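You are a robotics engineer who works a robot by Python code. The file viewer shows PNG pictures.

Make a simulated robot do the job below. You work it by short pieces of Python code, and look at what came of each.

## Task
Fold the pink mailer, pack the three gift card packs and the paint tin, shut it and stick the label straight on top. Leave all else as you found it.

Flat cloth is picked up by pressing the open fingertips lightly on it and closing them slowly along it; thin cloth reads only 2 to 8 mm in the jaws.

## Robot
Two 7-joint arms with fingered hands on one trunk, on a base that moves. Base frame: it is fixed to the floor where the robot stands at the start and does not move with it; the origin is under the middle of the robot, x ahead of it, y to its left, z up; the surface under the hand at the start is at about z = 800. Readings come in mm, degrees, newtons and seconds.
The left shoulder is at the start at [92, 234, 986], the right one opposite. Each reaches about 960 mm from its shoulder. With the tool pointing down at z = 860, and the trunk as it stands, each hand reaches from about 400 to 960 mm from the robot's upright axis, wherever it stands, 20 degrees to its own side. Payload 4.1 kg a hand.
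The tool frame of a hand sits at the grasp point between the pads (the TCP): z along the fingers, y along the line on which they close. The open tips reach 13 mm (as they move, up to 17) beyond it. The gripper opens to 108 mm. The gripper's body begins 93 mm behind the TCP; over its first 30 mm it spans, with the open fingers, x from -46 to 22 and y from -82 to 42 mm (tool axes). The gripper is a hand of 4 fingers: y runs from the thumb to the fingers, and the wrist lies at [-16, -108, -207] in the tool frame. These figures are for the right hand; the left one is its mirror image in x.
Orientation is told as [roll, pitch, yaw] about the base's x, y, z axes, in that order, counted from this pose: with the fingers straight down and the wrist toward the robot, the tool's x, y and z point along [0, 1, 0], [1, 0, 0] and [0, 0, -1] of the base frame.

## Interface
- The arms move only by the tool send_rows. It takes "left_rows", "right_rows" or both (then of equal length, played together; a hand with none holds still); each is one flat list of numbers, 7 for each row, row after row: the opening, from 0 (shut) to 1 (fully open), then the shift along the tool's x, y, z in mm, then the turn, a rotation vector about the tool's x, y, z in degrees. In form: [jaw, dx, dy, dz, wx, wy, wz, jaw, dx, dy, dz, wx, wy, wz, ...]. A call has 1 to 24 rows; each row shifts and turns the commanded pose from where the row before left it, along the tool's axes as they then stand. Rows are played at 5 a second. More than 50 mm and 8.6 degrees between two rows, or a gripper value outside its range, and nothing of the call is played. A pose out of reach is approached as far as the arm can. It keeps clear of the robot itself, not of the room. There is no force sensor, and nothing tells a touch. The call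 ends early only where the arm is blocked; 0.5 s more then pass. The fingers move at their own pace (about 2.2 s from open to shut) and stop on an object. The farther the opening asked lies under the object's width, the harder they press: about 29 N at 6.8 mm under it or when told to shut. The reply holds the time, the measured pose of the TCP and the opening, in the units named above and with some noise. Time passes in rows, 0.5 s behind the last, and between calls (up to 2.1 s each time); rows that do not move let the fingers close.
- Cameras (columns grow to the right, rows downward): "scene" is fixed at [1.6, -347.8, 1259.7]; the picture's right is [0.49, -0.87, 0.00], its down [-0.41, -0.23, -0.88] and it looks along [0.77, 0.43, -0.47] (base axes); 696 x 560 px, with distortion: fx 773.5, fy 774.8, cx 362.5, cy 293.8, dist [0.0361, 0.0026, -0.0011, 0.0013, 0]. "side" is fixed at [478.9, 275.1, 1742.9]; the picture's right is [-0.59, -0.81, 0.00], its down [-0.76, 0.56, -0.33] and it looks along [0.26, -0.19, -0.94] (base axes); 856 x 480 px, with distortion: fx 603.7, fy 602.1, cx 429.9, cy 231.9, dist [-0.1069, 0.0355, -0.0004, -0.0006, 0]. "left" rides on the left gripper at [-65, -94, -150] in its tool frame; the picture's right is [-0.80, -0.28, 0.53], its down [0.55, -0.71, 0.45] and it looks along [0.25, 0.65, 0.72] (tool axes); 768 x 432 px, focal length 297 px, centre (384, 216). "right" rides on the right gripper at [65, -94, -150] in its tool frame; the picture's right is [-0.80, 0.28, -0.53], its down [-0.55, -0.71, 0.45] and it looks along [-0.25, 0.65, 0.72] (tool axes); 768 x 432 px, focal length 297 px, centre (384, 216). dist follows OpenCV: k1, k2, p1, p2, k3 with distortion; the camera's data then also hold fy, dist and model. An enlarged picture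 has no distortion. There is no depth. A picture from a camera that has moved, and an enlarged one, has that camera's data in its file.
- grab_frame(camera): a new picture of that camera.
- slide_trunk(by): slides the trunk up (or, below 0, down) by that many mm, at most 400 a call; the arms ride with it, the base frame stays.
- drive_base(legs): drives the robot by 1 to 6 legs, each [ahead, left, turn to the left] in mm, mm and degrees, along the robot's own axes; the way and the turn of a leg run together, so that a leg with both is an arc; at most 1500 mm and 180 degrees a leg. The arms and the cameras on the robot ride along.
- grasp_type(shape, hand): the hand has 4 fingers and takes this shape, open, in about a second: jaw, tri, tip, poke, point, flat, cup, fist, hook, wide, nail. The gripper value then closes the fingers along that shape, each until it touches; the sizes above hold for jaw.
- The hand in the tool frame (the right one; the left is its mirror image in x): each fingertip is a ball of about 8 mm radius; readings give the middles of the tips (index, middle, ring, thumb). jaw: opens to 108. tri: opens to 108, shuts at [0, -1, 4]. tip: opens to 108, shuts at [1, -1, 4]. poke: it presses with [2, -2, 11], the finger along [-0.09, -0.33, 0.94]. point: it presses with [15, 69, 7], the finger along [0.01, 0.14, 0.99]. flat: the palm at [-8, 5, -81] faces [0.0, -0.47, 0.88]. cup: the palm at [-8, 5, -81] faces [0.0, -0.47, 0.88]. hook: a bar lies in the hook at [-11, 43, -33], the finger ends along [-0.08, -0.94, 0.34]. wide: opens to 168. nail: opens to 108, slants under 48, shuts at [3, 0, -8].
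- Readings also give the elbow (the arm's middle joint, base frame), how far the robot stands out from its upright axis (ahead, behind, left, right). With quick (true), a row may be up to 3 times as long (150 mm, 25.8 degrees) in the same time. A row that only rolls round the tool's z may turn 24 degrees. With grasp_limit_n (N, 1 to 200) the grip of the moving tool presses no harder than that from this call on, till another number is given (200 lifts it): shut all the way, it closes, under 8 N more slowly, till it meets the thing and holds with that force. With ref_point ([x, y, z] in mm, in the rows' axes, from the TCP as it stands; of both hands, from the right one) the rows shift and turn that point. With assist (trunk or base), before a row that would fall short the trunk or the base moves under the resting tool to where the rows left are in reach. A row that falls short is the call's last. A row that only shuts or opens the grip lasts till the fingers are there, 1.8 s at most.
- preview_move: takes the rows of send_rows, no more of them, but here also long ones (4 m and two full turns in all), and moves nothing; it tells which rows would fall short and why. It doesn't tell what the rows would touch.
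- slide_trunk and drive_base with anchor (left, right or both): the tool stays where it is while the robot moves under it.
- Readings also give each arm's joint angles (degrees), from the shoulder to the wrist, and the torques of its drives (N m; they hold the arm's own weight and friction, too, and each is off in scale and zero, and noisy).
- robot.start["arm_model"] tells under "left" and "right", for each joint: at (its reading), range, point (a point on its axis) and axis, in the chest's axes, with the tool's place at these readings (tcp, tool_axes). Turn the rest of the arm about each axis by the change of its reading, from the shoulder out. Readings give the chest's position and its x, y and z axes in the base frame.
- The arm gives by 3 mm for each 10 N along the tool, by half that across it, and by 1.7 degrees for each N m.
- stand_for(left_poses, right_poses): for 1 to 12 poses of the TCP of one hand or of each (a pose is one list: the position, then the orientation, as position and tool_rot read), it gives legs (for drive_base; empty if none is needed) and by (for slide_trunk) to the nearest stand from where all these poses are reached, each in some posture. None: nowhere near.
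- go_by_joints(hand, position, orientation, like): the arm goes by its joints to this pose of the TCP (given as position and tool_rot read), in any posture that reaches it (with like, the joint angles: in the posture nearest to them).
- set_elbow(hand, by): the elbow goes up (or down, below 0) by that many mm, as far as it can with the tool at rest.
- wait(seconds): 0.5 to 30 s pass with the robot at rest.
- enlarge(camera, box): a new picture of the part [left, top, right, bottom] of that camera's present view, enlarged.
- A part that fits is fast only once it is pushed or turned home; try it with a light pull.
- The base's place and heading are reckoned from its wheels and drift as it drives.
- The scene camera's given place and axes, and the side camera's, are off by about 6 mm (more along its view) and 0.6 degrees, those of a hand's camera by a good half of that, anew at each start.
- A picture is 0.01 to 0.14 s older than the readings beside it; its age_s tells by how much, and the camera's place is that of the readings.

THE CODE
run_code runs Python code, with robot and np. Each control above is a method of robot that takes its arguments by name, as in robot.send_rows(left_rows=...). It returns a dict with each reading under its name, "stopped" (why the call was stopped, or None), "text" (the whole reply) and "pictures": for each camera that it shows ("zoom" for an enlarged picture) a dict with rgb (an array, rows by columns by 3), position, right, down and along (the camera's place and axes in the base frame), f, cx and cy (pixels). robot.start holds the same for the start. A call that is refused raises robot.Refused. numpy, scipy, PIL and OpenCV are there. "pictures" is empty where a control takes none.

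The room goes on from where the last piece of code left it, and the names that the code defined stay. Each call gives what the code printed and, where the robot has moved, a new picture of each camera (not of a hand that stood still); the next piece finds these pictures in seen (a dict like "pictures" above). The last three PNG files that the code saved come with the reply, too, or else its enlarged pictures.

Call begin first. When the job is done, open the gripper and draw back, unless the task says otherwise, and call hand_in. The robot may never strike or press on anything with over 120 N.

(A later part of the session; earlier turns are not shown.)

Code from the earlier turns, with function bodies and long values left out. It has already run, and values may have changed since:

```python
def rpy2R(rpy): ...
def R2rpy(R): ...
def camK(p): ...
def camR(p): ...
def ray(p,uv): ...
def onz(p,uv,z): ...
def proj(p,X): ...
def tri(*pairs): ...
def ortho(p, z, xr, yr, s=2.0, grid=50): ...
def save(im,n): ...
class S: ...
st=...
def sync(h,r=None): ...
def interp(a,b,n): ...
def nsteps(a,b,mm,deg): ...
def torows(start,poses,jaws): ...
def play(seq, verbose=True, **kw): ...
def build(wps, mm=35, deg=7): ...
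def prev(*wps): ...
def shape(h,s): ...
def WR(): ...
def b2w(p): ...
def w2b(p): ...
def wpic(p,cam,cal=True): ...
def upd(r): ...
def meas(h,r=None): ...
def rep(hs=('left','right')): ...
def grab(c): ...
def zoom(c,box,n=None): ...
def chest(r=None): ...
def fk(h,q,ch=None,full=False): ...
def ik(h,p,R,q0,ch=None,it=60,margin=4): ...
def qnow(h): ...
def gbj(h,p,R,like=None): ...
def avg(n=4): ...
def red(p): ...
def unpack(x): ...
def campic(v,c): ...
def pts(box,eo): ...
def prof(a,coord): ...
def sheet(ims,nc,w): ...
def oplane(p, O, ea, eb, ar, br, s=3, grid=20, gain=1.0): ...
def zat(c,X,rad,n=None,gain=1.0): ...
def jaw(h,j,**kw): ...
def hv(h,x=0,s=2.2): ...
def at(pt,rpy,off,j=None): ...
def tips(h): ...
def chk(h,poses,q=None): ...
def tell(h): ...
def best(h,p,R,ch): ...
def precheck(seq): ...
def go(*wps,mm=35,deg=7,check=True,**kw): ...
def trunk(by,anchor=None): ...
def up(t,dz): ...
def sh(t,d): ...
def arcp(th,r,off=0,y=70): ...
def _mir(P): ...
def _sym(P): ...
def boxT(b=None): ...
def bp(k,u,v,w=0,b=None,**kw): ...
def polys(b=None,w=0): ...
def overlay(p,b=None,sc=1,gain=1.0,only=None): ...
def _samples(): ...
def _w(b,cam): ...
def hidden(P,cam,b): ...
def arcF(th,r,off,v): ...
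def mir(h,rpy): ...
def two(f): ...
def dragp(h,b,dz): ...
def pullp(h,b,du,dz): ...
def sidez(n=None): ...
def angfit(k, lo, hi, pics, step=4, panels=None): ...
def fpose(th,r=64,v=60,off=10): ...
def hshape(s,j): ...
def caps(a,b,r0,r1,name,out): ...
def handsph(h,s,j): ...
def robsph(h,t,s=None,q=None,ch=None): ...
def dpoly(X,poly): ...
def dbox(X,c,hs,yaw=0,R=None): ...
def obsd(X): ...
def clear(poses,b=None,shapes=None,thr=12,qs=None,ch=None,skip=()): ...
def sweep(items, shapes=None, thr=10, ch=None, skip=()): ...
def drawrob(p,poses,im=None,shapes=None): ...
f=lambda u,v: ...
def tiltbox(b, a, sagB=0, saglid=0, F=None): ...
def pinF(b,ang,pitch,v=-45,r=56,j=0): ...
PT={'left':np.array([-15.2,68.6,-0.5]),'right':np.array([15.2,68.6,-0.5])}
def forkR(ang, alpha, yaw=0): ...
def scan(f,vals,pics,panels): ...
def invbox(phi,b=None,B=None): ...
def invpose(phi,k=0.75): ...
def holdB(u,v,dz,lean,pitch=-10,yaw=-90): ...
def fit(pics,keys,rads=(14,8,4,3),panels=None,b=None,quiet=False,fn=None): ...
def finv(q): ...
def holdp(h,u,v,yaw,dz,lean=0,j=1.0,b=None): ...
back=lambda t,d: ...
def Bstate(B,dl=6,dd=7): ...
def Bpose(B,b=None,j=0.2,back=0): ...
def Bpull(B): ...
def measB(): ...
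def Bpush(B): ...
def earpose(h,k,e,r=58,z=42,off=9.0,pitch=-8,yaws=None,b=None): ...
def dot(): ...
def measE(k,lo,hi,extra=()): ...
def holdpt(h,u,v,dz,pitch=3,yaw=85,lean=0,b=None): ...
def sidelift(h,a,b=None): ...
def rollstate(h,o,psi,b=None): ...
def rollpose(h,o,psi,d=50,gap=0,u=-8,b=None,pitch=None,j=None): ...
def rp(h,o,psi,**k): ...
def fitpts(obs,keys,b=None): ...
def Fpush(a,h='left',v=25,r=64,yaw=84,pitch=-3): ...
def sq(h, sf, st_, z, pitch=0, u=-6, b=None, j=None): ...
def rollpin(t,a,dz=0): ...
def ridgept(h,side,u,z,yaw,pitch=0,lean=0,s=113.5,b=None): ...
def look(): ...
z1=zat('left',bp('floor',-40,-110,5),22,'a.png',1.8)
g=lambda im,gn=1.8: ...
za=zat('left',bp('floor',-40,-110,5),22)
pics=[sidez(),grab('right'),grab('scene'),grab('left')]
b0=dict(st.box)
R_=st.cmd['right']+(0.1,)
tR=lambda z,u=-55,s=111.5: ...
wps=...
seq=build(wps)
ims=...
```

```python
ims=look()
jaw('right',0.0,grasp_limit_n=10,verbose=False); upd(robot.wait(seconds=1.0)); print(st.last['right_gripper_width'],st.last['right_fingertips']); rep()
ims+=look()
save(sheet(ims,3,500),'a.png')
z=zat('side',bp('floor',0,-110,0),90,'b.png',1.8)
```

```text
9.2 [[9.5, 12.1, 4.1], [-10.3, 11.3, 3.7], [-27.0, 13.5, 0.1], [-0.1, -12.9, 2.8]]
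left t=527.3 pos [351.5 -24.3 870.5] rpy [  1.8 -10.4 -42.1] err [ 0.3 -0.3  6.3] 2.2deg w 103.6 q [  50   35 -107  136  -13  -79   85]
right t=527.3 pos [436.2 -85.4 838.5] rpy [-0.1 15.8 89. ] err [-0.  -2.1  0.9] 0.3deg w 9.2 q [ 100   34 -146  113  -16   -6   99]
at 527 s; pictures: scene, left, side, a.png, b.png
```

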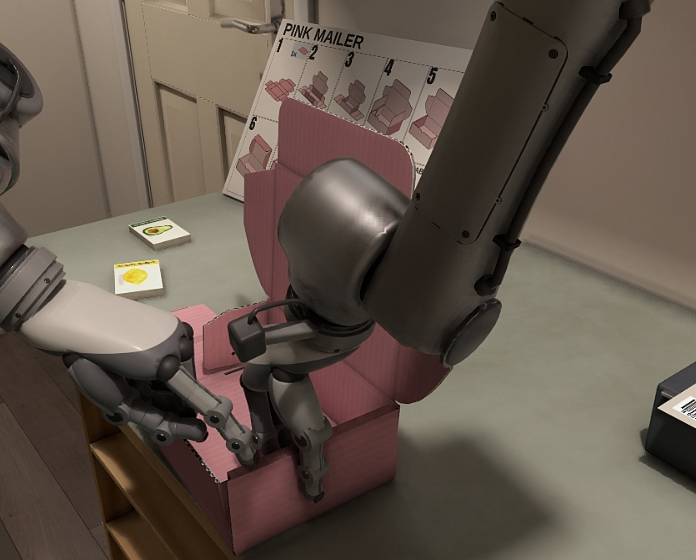

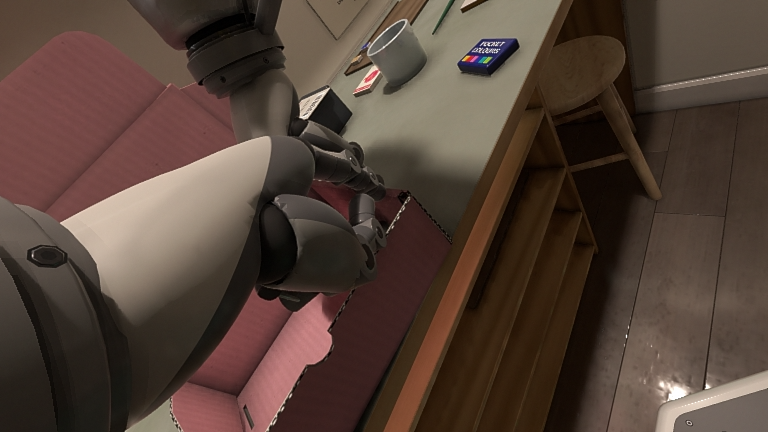

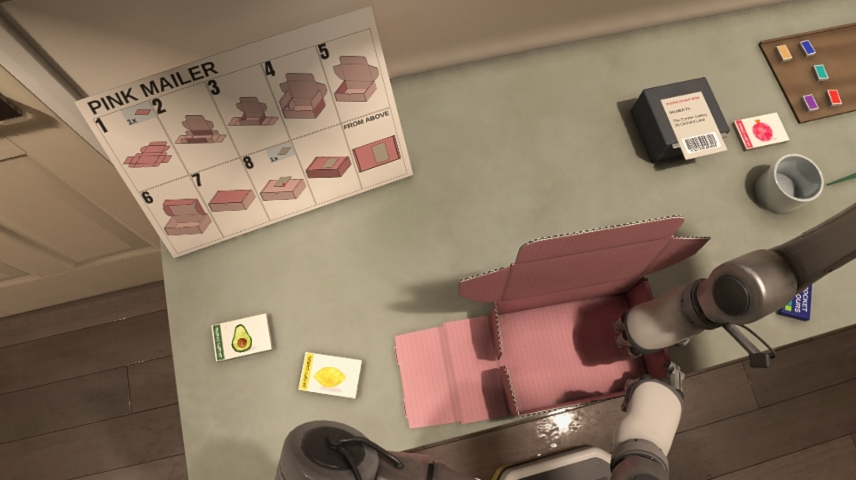

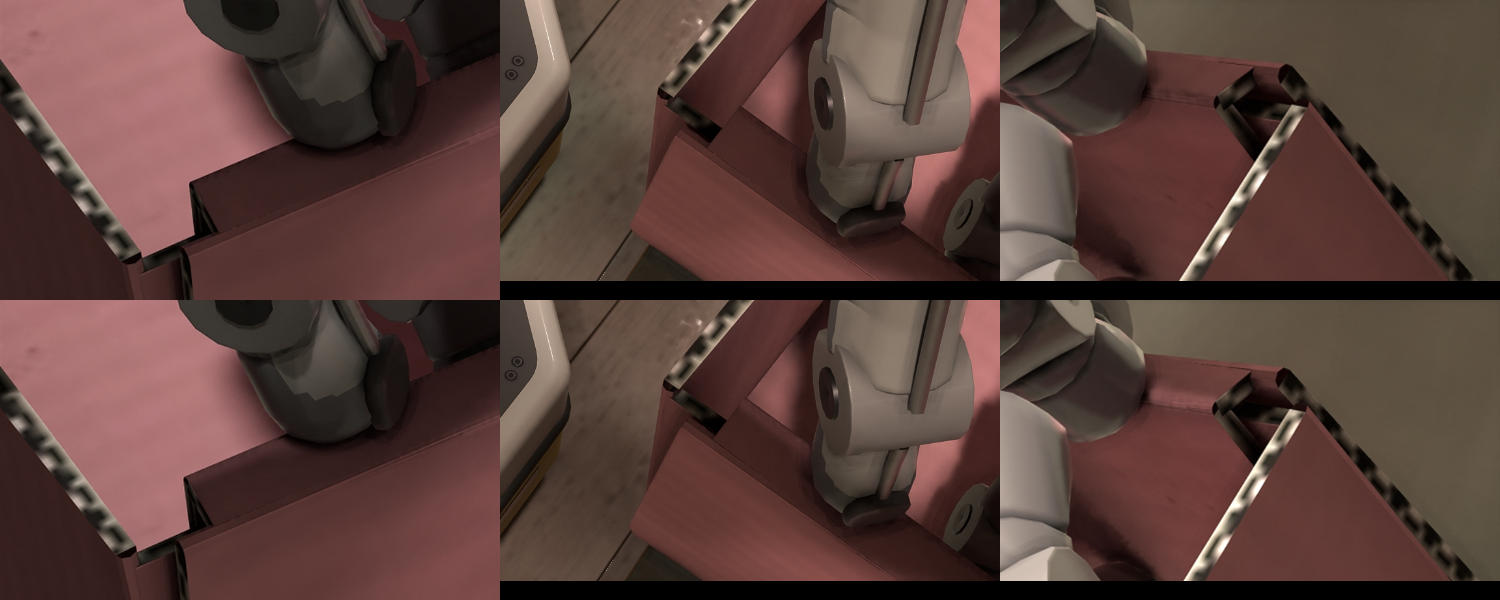

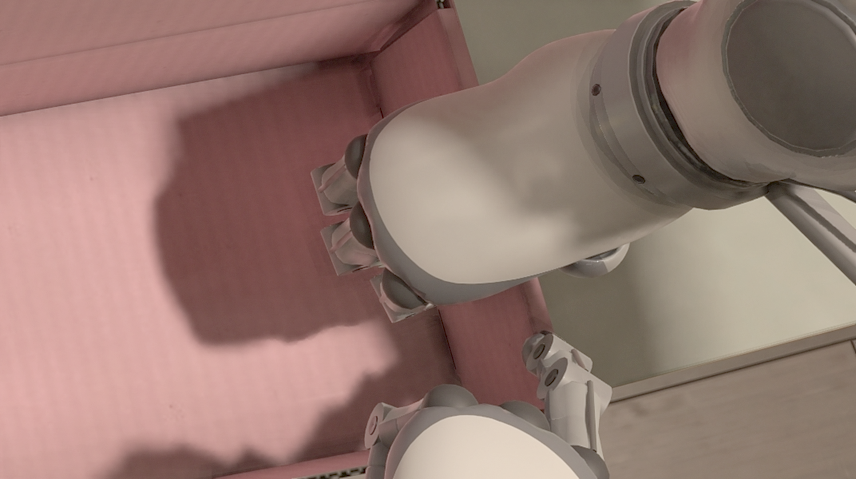

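```python
jaw('right',0.12,verbose=False); upd(robot.wait(seconds=1.0)); print(st.last['right_gripper_width'],st.last['right_fingertips']); rep()
ims=look()
go({'left':tR(896),'mm':6})
ims+=look()
save(sheet(ims,3,500),'a.png')
view=at(bp('floor',-40,20,0)*[1,1,0]+[0,0,912],rpy2R([0,-8,-90]),PT['left'])
go({'left':sh(tR(905),[-10,20,0])},{'left':at(bp('floor',-64,-15,0)*[1,1,0]+[0,0,912],rpy2R([0,-6,-60]),PT['left'])},{'left':view})
z1=zat('left',bp('floor',-40,-110,5),22,'b.png',1.8)
```

```text
12.3 [[8.9, 13.6, 4.2], [-9.3, 13.3, 3.6], [-27.3, 14.5, 0.3], [-0.1, -14.9, 2.5]]
left t=529.0 pos [351.6 -24.4 870.7] rpy [  1.8 -10.3 -42. ] err [ 0.3 -0.4  6.5] 2.2deg w 0.0 q [  50   35 -107  136  -13  -79   85]
right t=529.0 pos [436.1 -85.1 838.7] rpy [-0.1 15.9 89. ] err [-0.1 -1.8  1.1] 0.2deg w 12.3 q [ 100   34 -146  114  -15   -6   99]
left t=530.3 pos [351.4 -24.5 885. ] rpy [  2.1  -8.3 -42.4] err [ 0.2 -0.6 -1.2] 0.2deg w 103.4 q [  53   34 -106  139   -8  -82   85]
left t=532.6 pos [430.2 116.4 901.4] rpy [  0.1  -7.9 -89.9] err [-0.7 -0.4 -0.6] 0.2deg w 0.0 q [  82   64 -125  124    7    2   51]
at 533 s; pictures: scene, right, left, side, a.png, b.png
```

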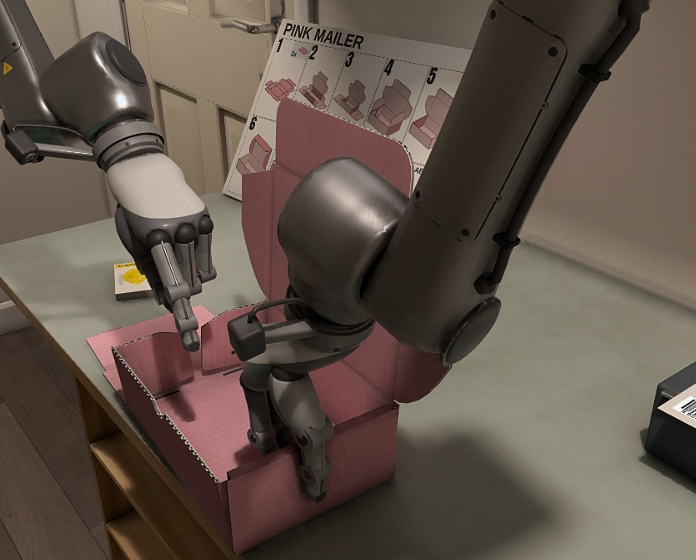

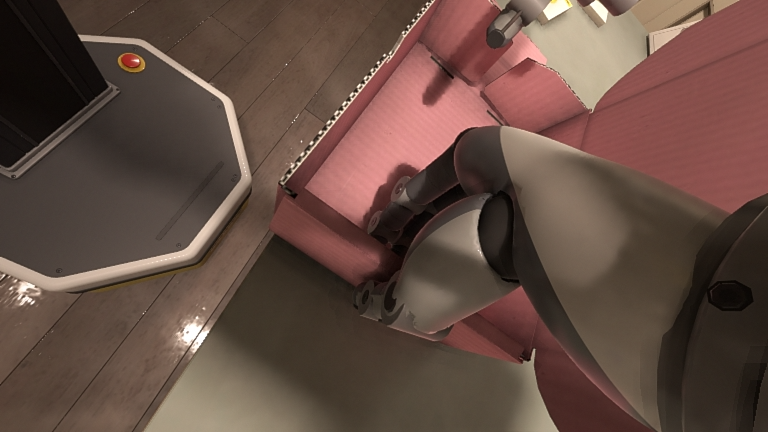

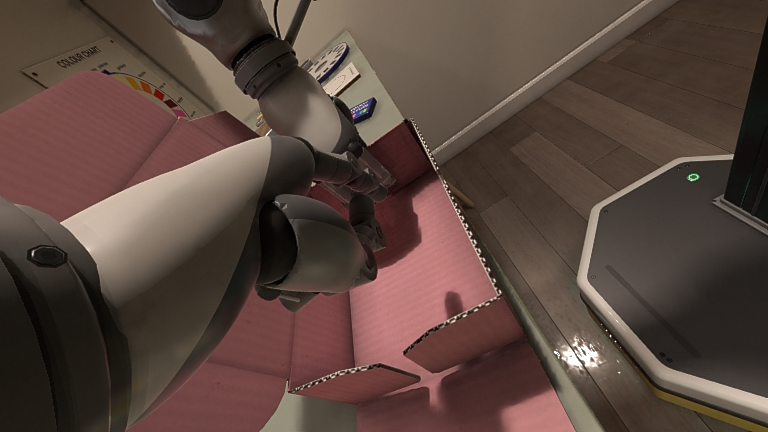

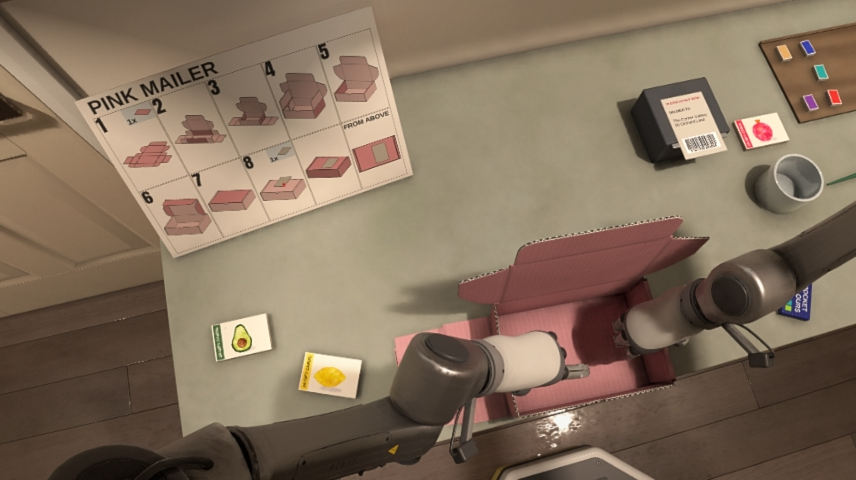

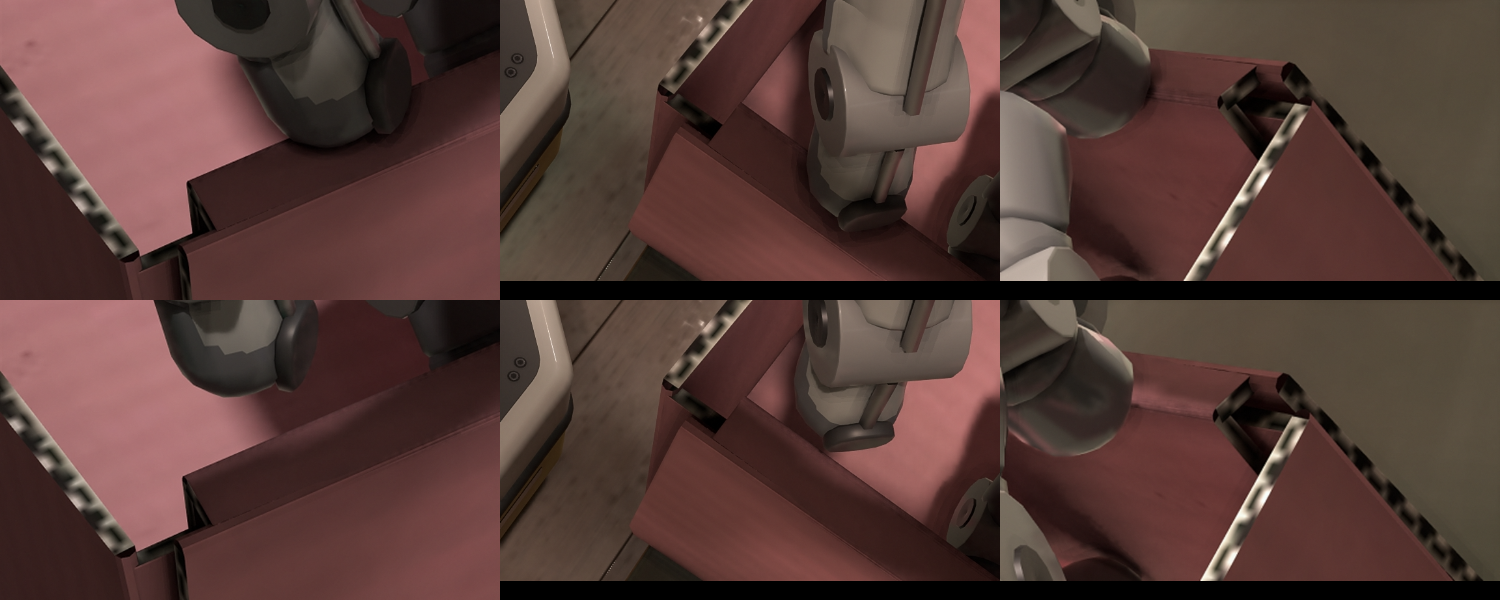

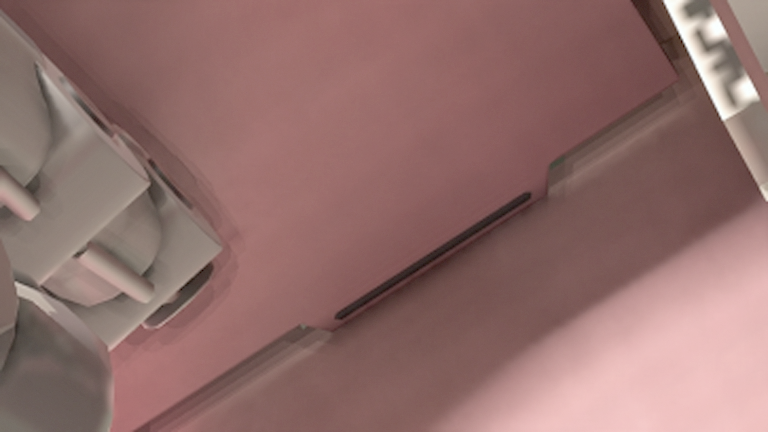

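```python
ims=[z1['rgb']]
for lim in (5,15):
    jaw('right',0.0,grasp_limit_n=lim,verbose=False); upd(robot.wait(seconds=2.0)); print(lim,st.last['right_gripper_width'],st.last['right_fingertips'])
    ims.append(zat('left',bp('floor',-40,-110,5),22)['rgb'])
save(sheet([g(i) for i in ims],2,768),'a.png')
```

```text
5 8.1 [[8.7, 11.0, 4.1], [-10.5, 9.7, 4.2], [-28.1, 7.7, 0.0], [0.3, -13.3, 3.0]]
15 5.8 [[9.0, 10.3, 4.5], [-9.8, 9.1, 4.1], [-26.8, 7.1, -0.2], [-0.6, -11.7, 2.8]]
at 538 s; pictures: scene, right, side, a.png
```

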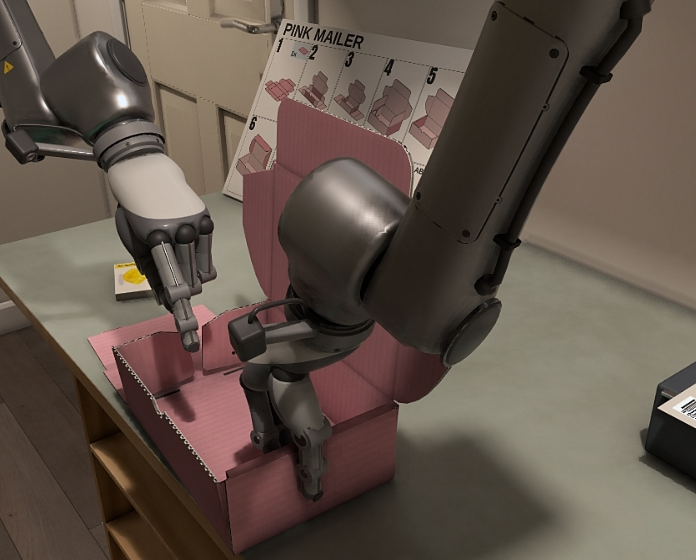

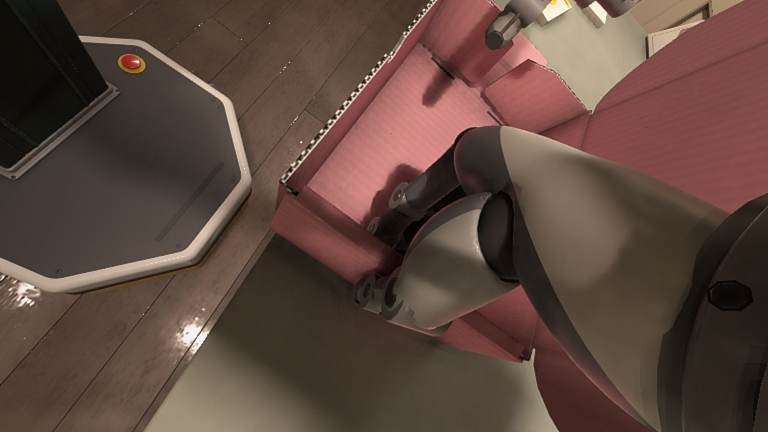

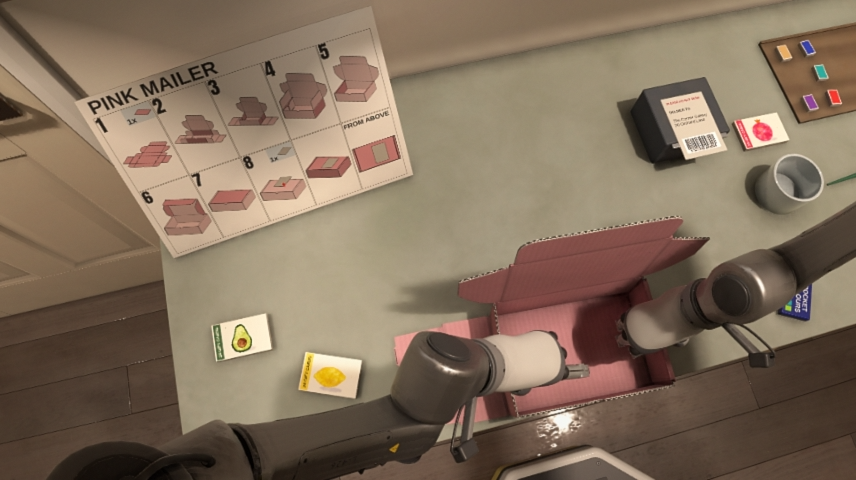

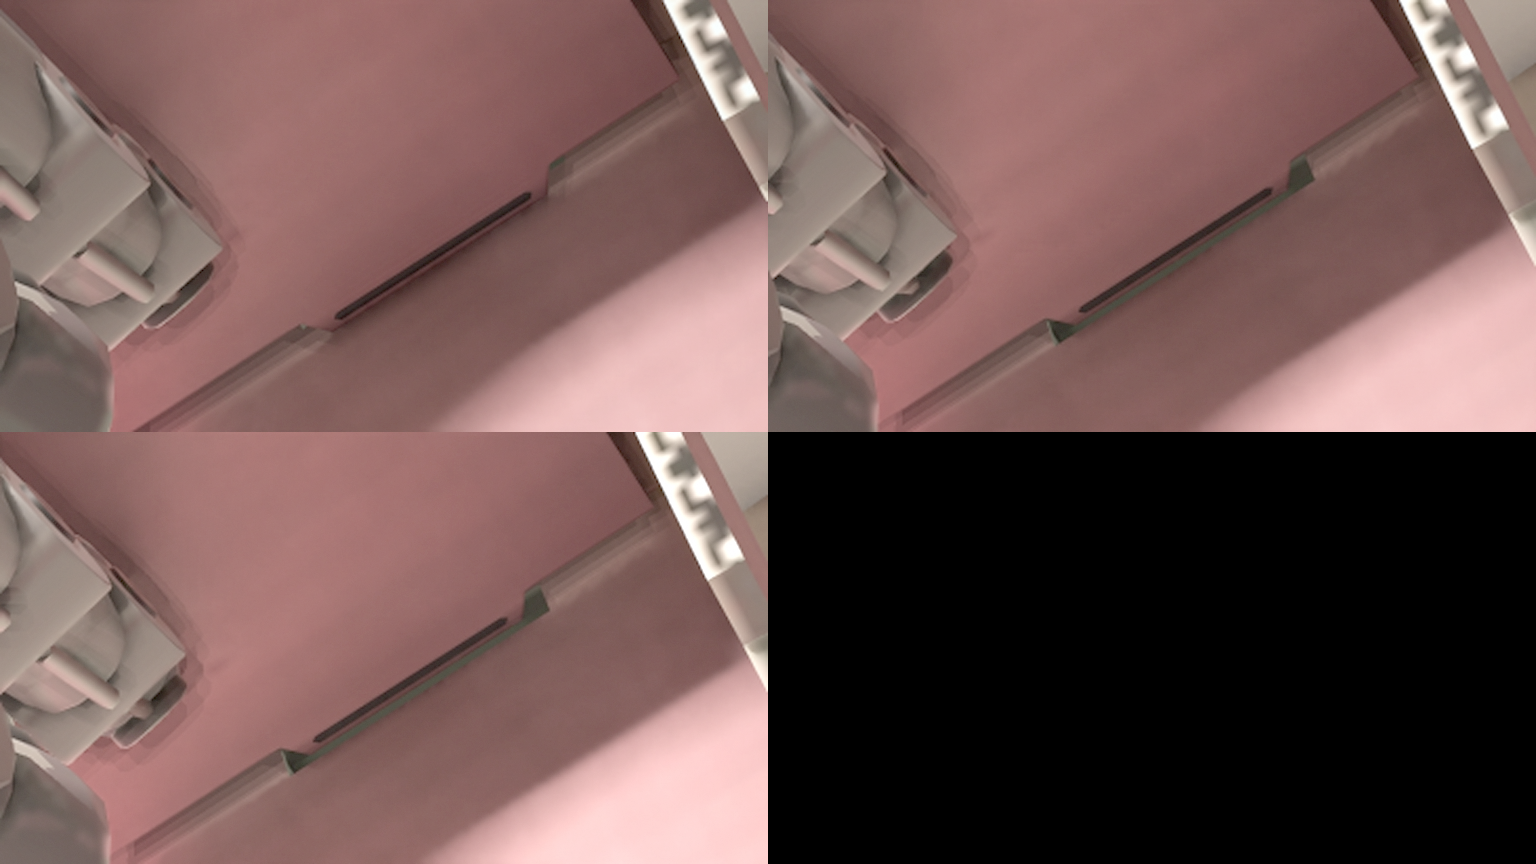

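```python
jaw('right',0.0,grasp_limit_n=4,verbose=False); upd(robot.wait(seconds=2.0)); print(st.last['right_gripper_width'],st.last['right_fingertips'])
za=zat('left',bp('floor',-40,-110,5),22)
pics=[sidez(),grab('right'),grab('scene'),grab('left')]
st.box.update(rR=80,iR=100)
fit(pics,['x','y','yaw','F','B','oR'],rads=(6,4,3))
b0=dict(st.box)
wps=[{'left':at(bp('floor',-64,-15,0)*[1,1,0]+[0,0,912],rpy2R([0,-6,-60]),PT['left'])},{'left':sh(tR(905),[-10,20,0])},{'left':tR(895),'mm':12}]
go(*wps)
ims=look()
for z in (880,876,872):
    go({'left':tR(z),'mm':4}); print(tips('left')[0], st.last['left_fingertips'][0], st.last['right_gripper_width'])
    ims+=look()
save(sheet(ims,3,500),'a.png'); save(g(za['rgb']),'b.png')
```

```text
7.8 [[8.9, 9.2, 4.2], [-9.9, 8.9, 4.5], [-27.6, 11.1, -0.4], [-0.1, -13.7, 2.7]]
fit {'x': 453.2, 'y': 26.4, 'yaw': -3.9, 'F': 86.0, 'B': 83.4, 'oR': 88.2} n 736 med 0.97 {'F': 81, 'B': 5, 'oR': 62}
left t=543.5 pos [350.  -26.8 884.7] rpy [  2.2  -8.  -42.1] err [-0.6 -2.5 -0.5] 0.3deg w 0.0 q [  55   33 -108  139   -8  -83   87]
left t=544.8 pos [349.1 -25.9 872.1] rpy [  2.   -8.8 -42.1] err [-1.5 -1.7  1.9] 0.6deg w 0.0 q [  54   34 -109  137  -11  -81   88]
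[390.4 -83.5 883.4] [-15.0, 70.2, -1.1] 6.1
left t=545.5 pos [348.4 -26.3 870.2] rpy [  1.8  -9.4 -42.1] err [-2.2 -2.1  4. ] 1.2deg w 0.0 q [  53   34 -109  137  -12  -80   88]
[389.6 -83.8 882.3] [-15.0, 70.2, -1.1] 7.6
left t=546.2 pos [349.5 -25.6 866.8] rpy [  1.7 -10.2 -41.9] err [-1.1 -1.3  4.6] 2.0deg w 0.0 q [  53   34 -109  136  -13  -80   88]
[390.8 -82.8 879.9] [-15.0, 70.2, -1.1] 7.6
at 547 s; pictures: scene, left, side, a.png, b.png
```

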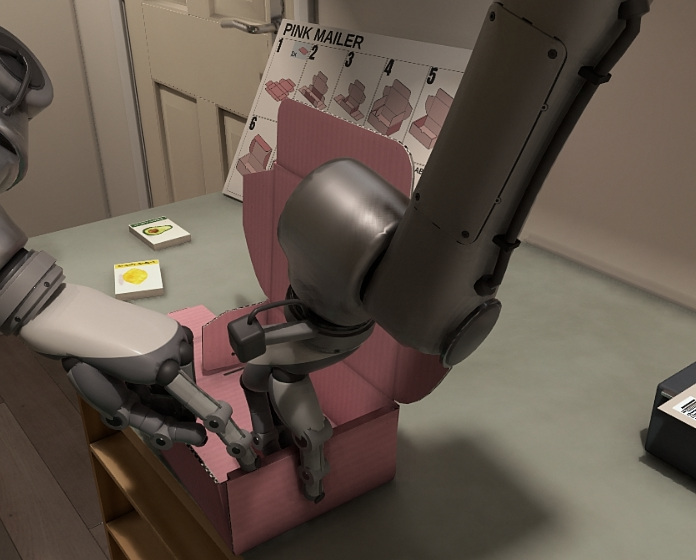

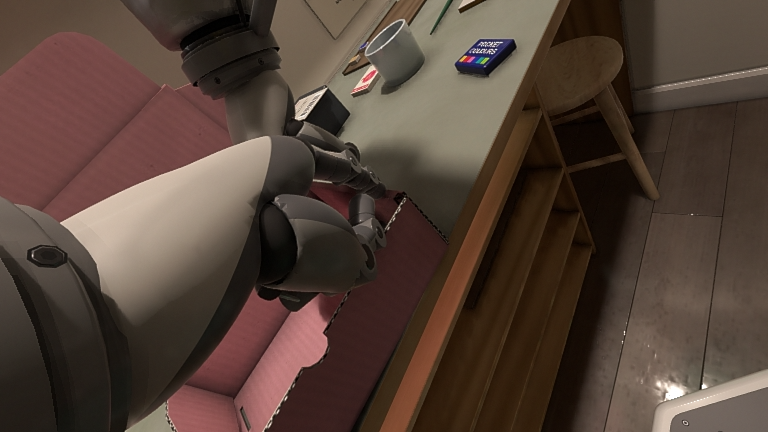

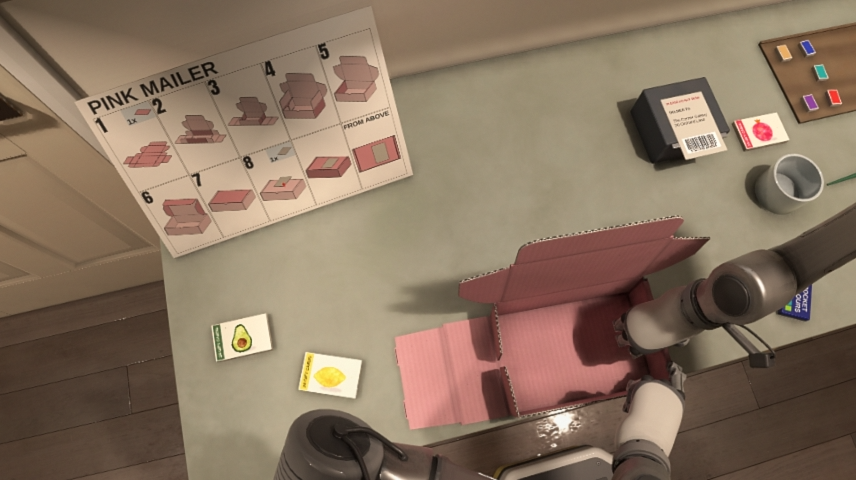

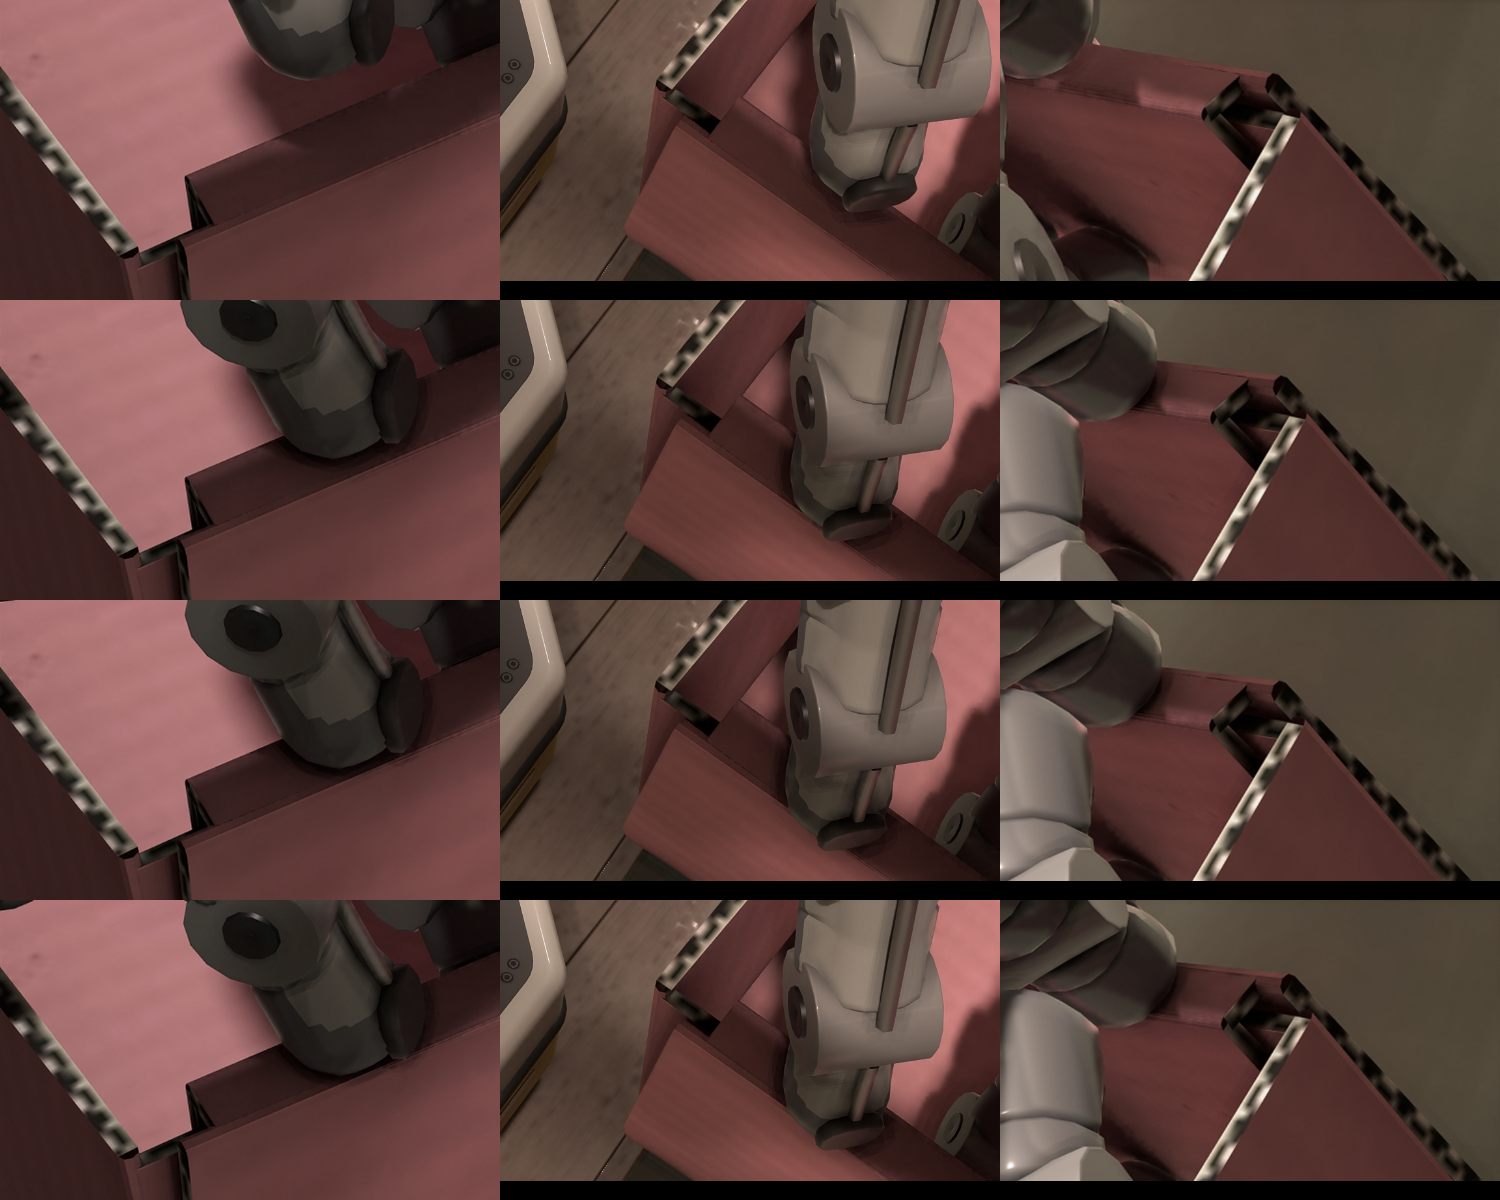

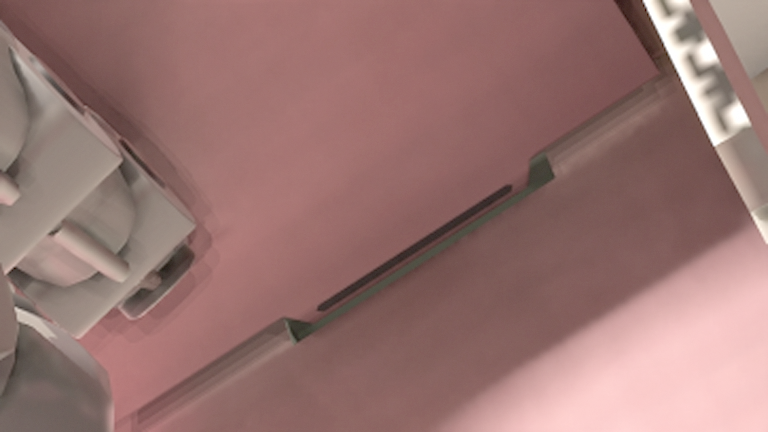

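```python
go({'left':tR(888),'mm':6},{'left':tR(888,s=108.3),'n':2},verbose=False)
ims=look()
for z in (879,874,870):
    go({'left':tR(z,s=108.3),'mm':4}); print(tips('left')[0], st.last['left_fingertips'][0], st.last['right_gripper_width'])
    ims+=look()
save(sheet(ims,3,500),'a.png')
```

```text
left t=549.1 pos [349.4 -22.3 870.7] rpy [  1.9  -8.9 -42. ] err [-1.4 -1.3  1.5] 0.7deg w 0.0 q [  53   34 -109  137  -11  -80   88]
[390.8 -78.7 881.4] [-14.2, 69.3, -0.4] 7.1
left t=550.0 pos [350.8 -22.1 868.1] rpy [  1.7  -9.9 -42. ] err [ 0.  -1.   3.9] 1.7deg w 0.0 q [  52   35 -109  136  -13  -79   88]
[391.1 -80.3 881.1] [-16.3, 70.1, -1.4] 7.1
left t=550.7 pos [349.6 -23.1 867.1] rpy [  1.5 -10.8 -42. ] err [-1.3 -2.1  6.9] 2.6deg w 0.0 q [  52   35 -109  136  -14  -78   88]
[390.2 -80.5 881.8] [-15.4, 70.1, -2.0] 7.1
at 551 s; pictures: scene, left, side, a.png
```

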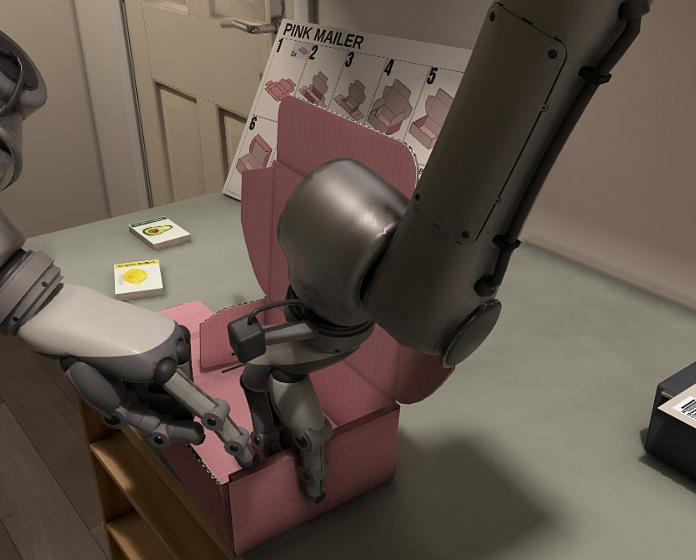

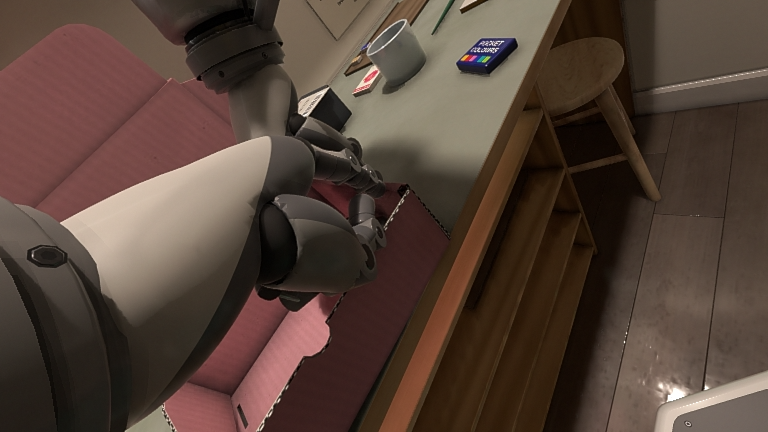

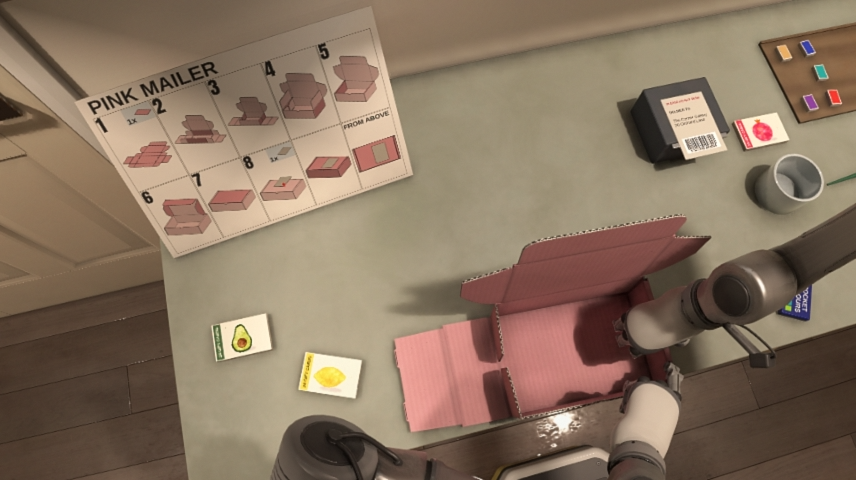

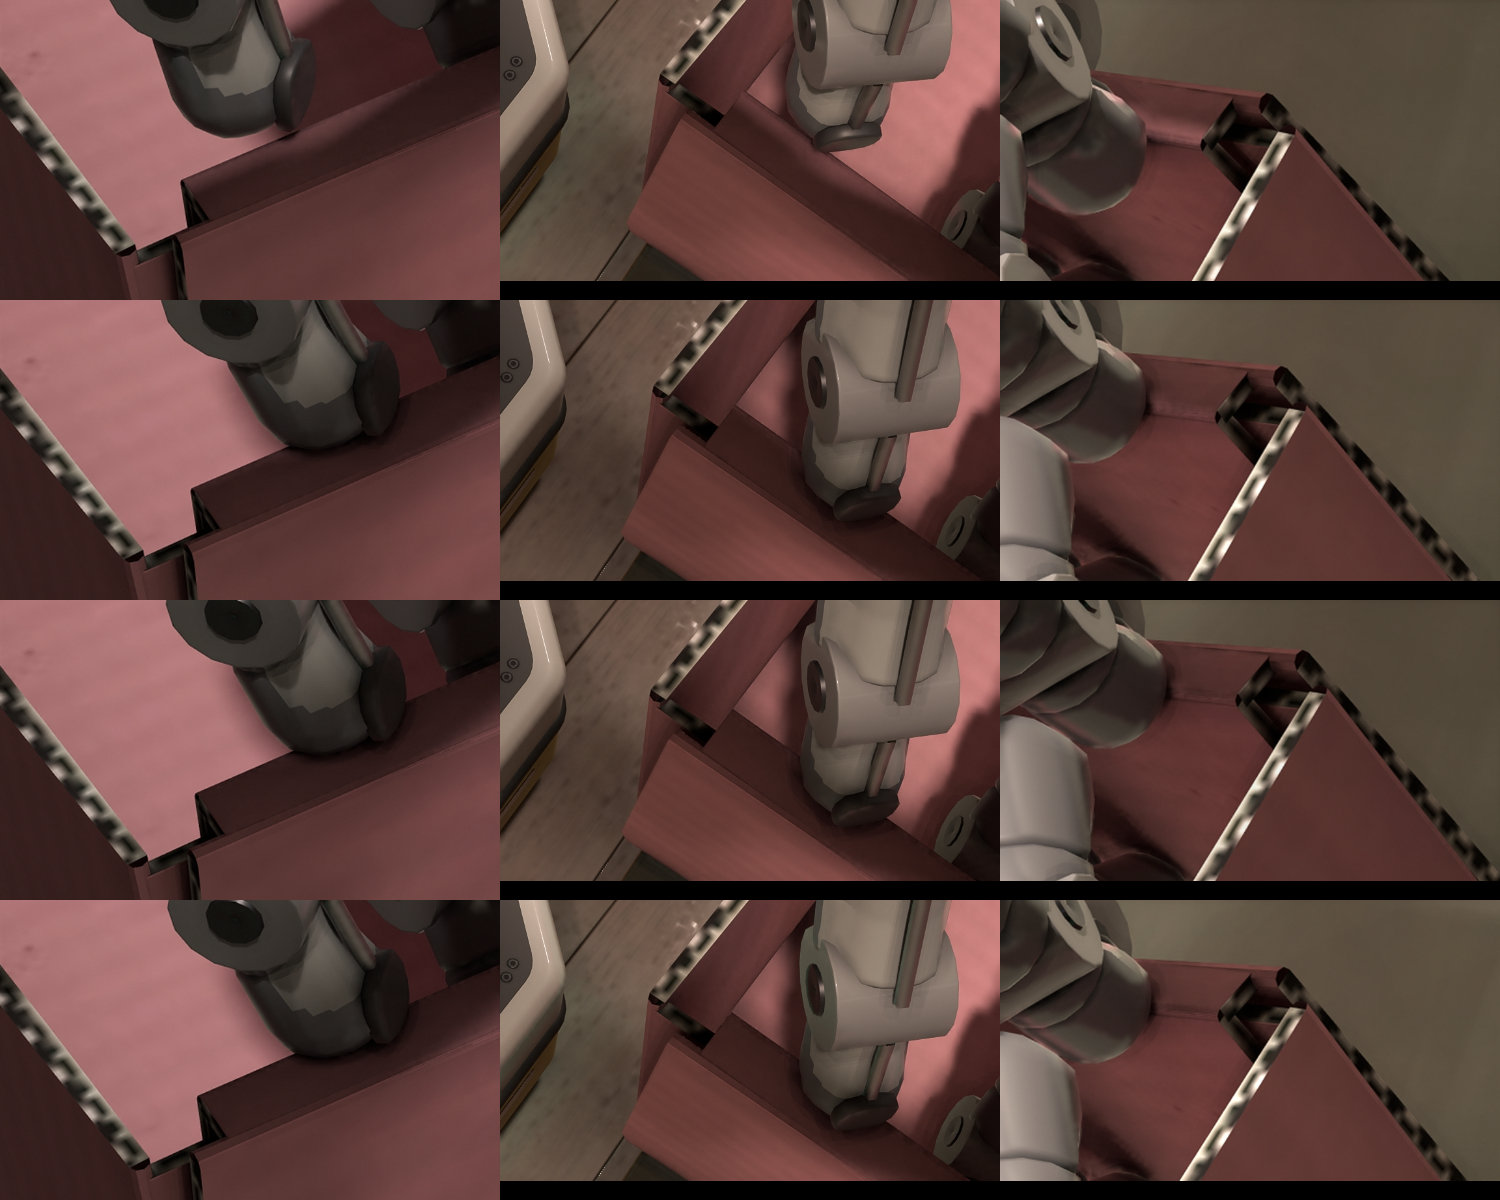

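```python
go({'left':tR(896,s=108.3),'mm':6},verbose=False)
view=at(bp('floor',-40,20,0)*[1,1,0]+[0,0,912],rpy2R([0,-8,-90]),PT['left'])
go({'left':sh(tR(905),[-10,20,0])},{'left':at(bp('floor',-64,-15,0)*[1,1,0]+[0,0,912],rpy2R([0,-6,-60]),PT['left'])},{'left':view})
ims=[zat('left',bp('floor',-40,-110,5),22)['rgb']]
for j in (0.11,0.15,0.19):
    jaw('right',j,verbose=False); upd(robot.wait(seconds=0.5)); print(j,st.last['right_gripper_width'],st.last['right_fingertips'])
    ims.append(zat('left',bp('floor',-40,-110,5),22)['rgb'])
save(sheet([g(i) for i in ims],2,768),'a.png')
```

```text
left t=554.5 pos [429.2 118.  899.9] rpy [  0.4  -7.9 -90. ] err [-0.7  1.1 -2.1] 0.4deg w 103.7 q [  82   64 -125  124    2    3   56]
0.11 10.7 [[9.1, 11.1, 4.8], [-9.1, 12.1, 4.2], [-28.8, 13.5, -0.3], [0.5, -16.0, 3.9]]
0.15 15.4 [[8.5, 15.0, 4.8], [-9.6, 16.0, 3.8], [-28.7, 16.6, 1.2], [0.2, -16.8, 2.7]]
0.19 19.7 [[8.9, 18.1, 5.1], [-9.9, 17.8, 3.7], [-27.8, 17.8, 1.0], [-0.6, -18.3, 3.9]]
at 558 s; pictures: scene, right, left, side, a.png
```

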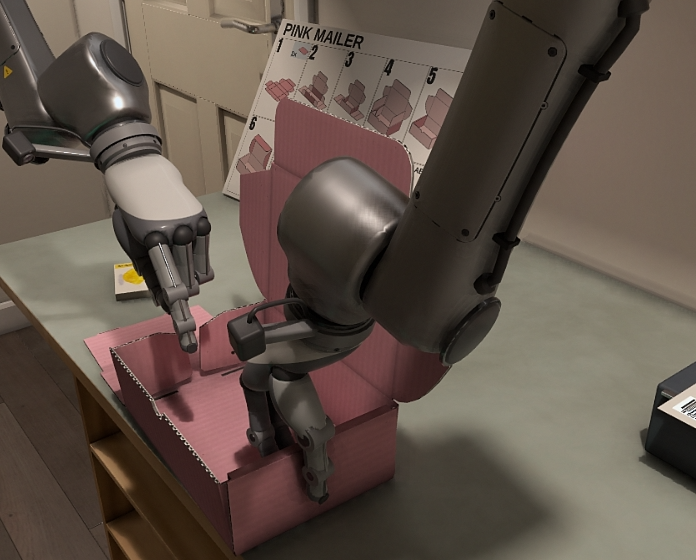

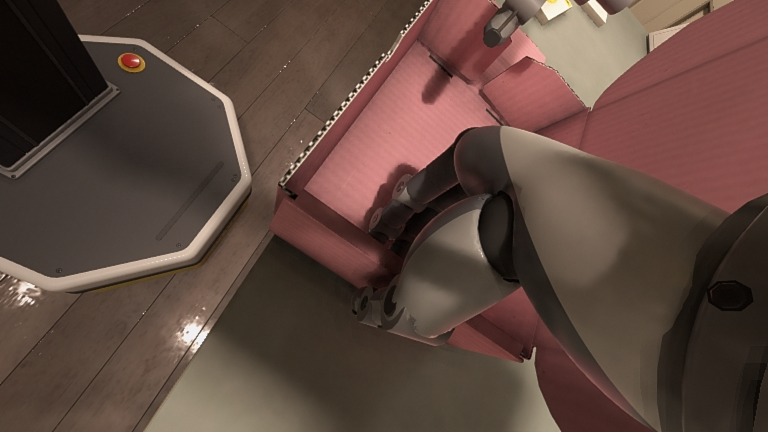

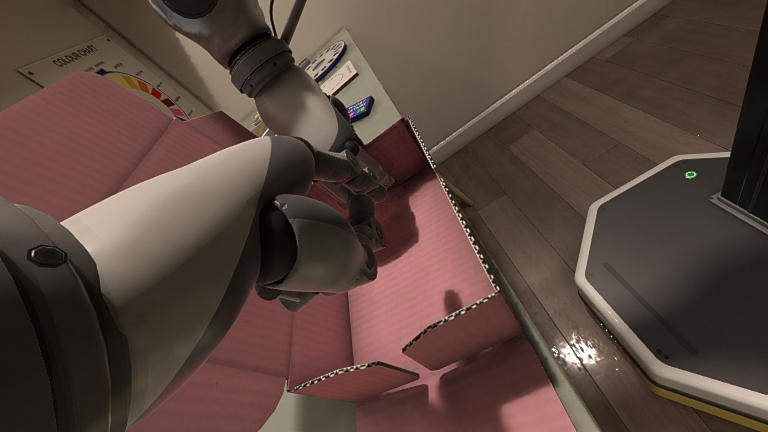

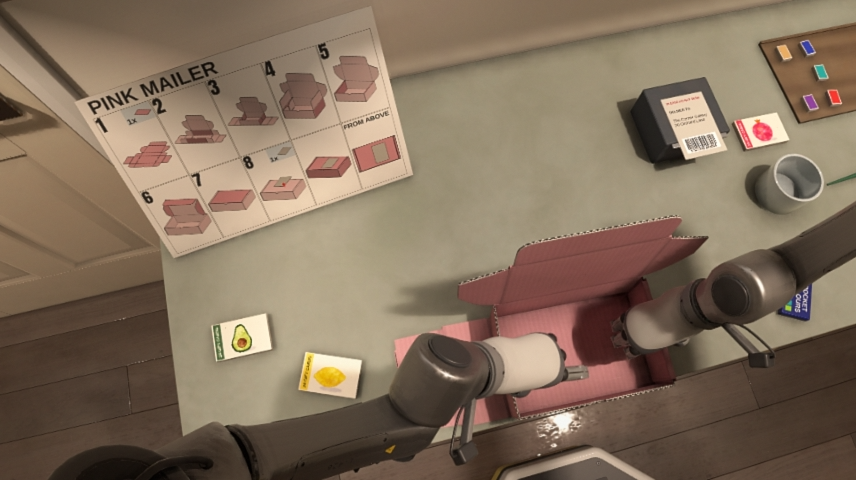

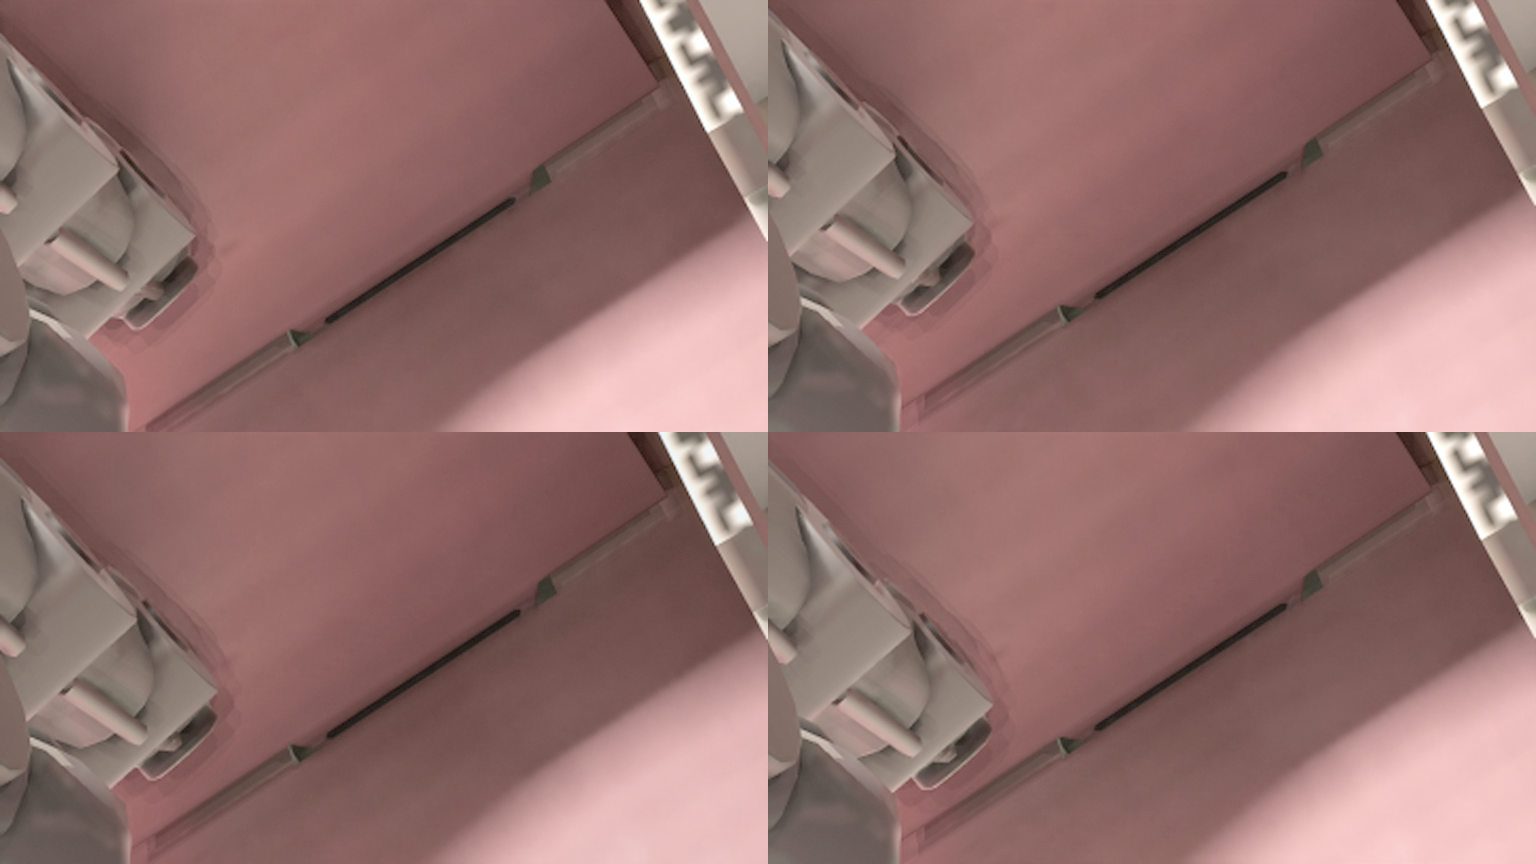

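```python
jaw('right',0.35,verbose=False); 
ims=[zat('left',bp('floor',-40,-110,5),22)['rgb']]
upd(robot.wait(seconds=15))
ims.append(zat('left',bp('floor',-40,-110,5),22)['rgb'])
save(sheet([g(i) for i in ims],2,768),'a.png')
pics=[sidez(),grab('right'),grab('scene'),grab('left')]
st.box.update(rR=88,iR=92)
fit(pics,['x','y','yaw','F','B','oR','lid'],rads=(6,4,3))
b0=dict(st.box)
```

```text
fit {'x': 452.3, 'y': 26.4, 'yaw': -3.1, 'F': 85.5, 'B': 83.8, 'oR': 88.3, 'lid': 1.1} n 727 med 0.89 {'F': 65, 'B': 3, 'oR': 73, 'lid': 1}
at 574 s; pictures: scene, right, side, a.png
```

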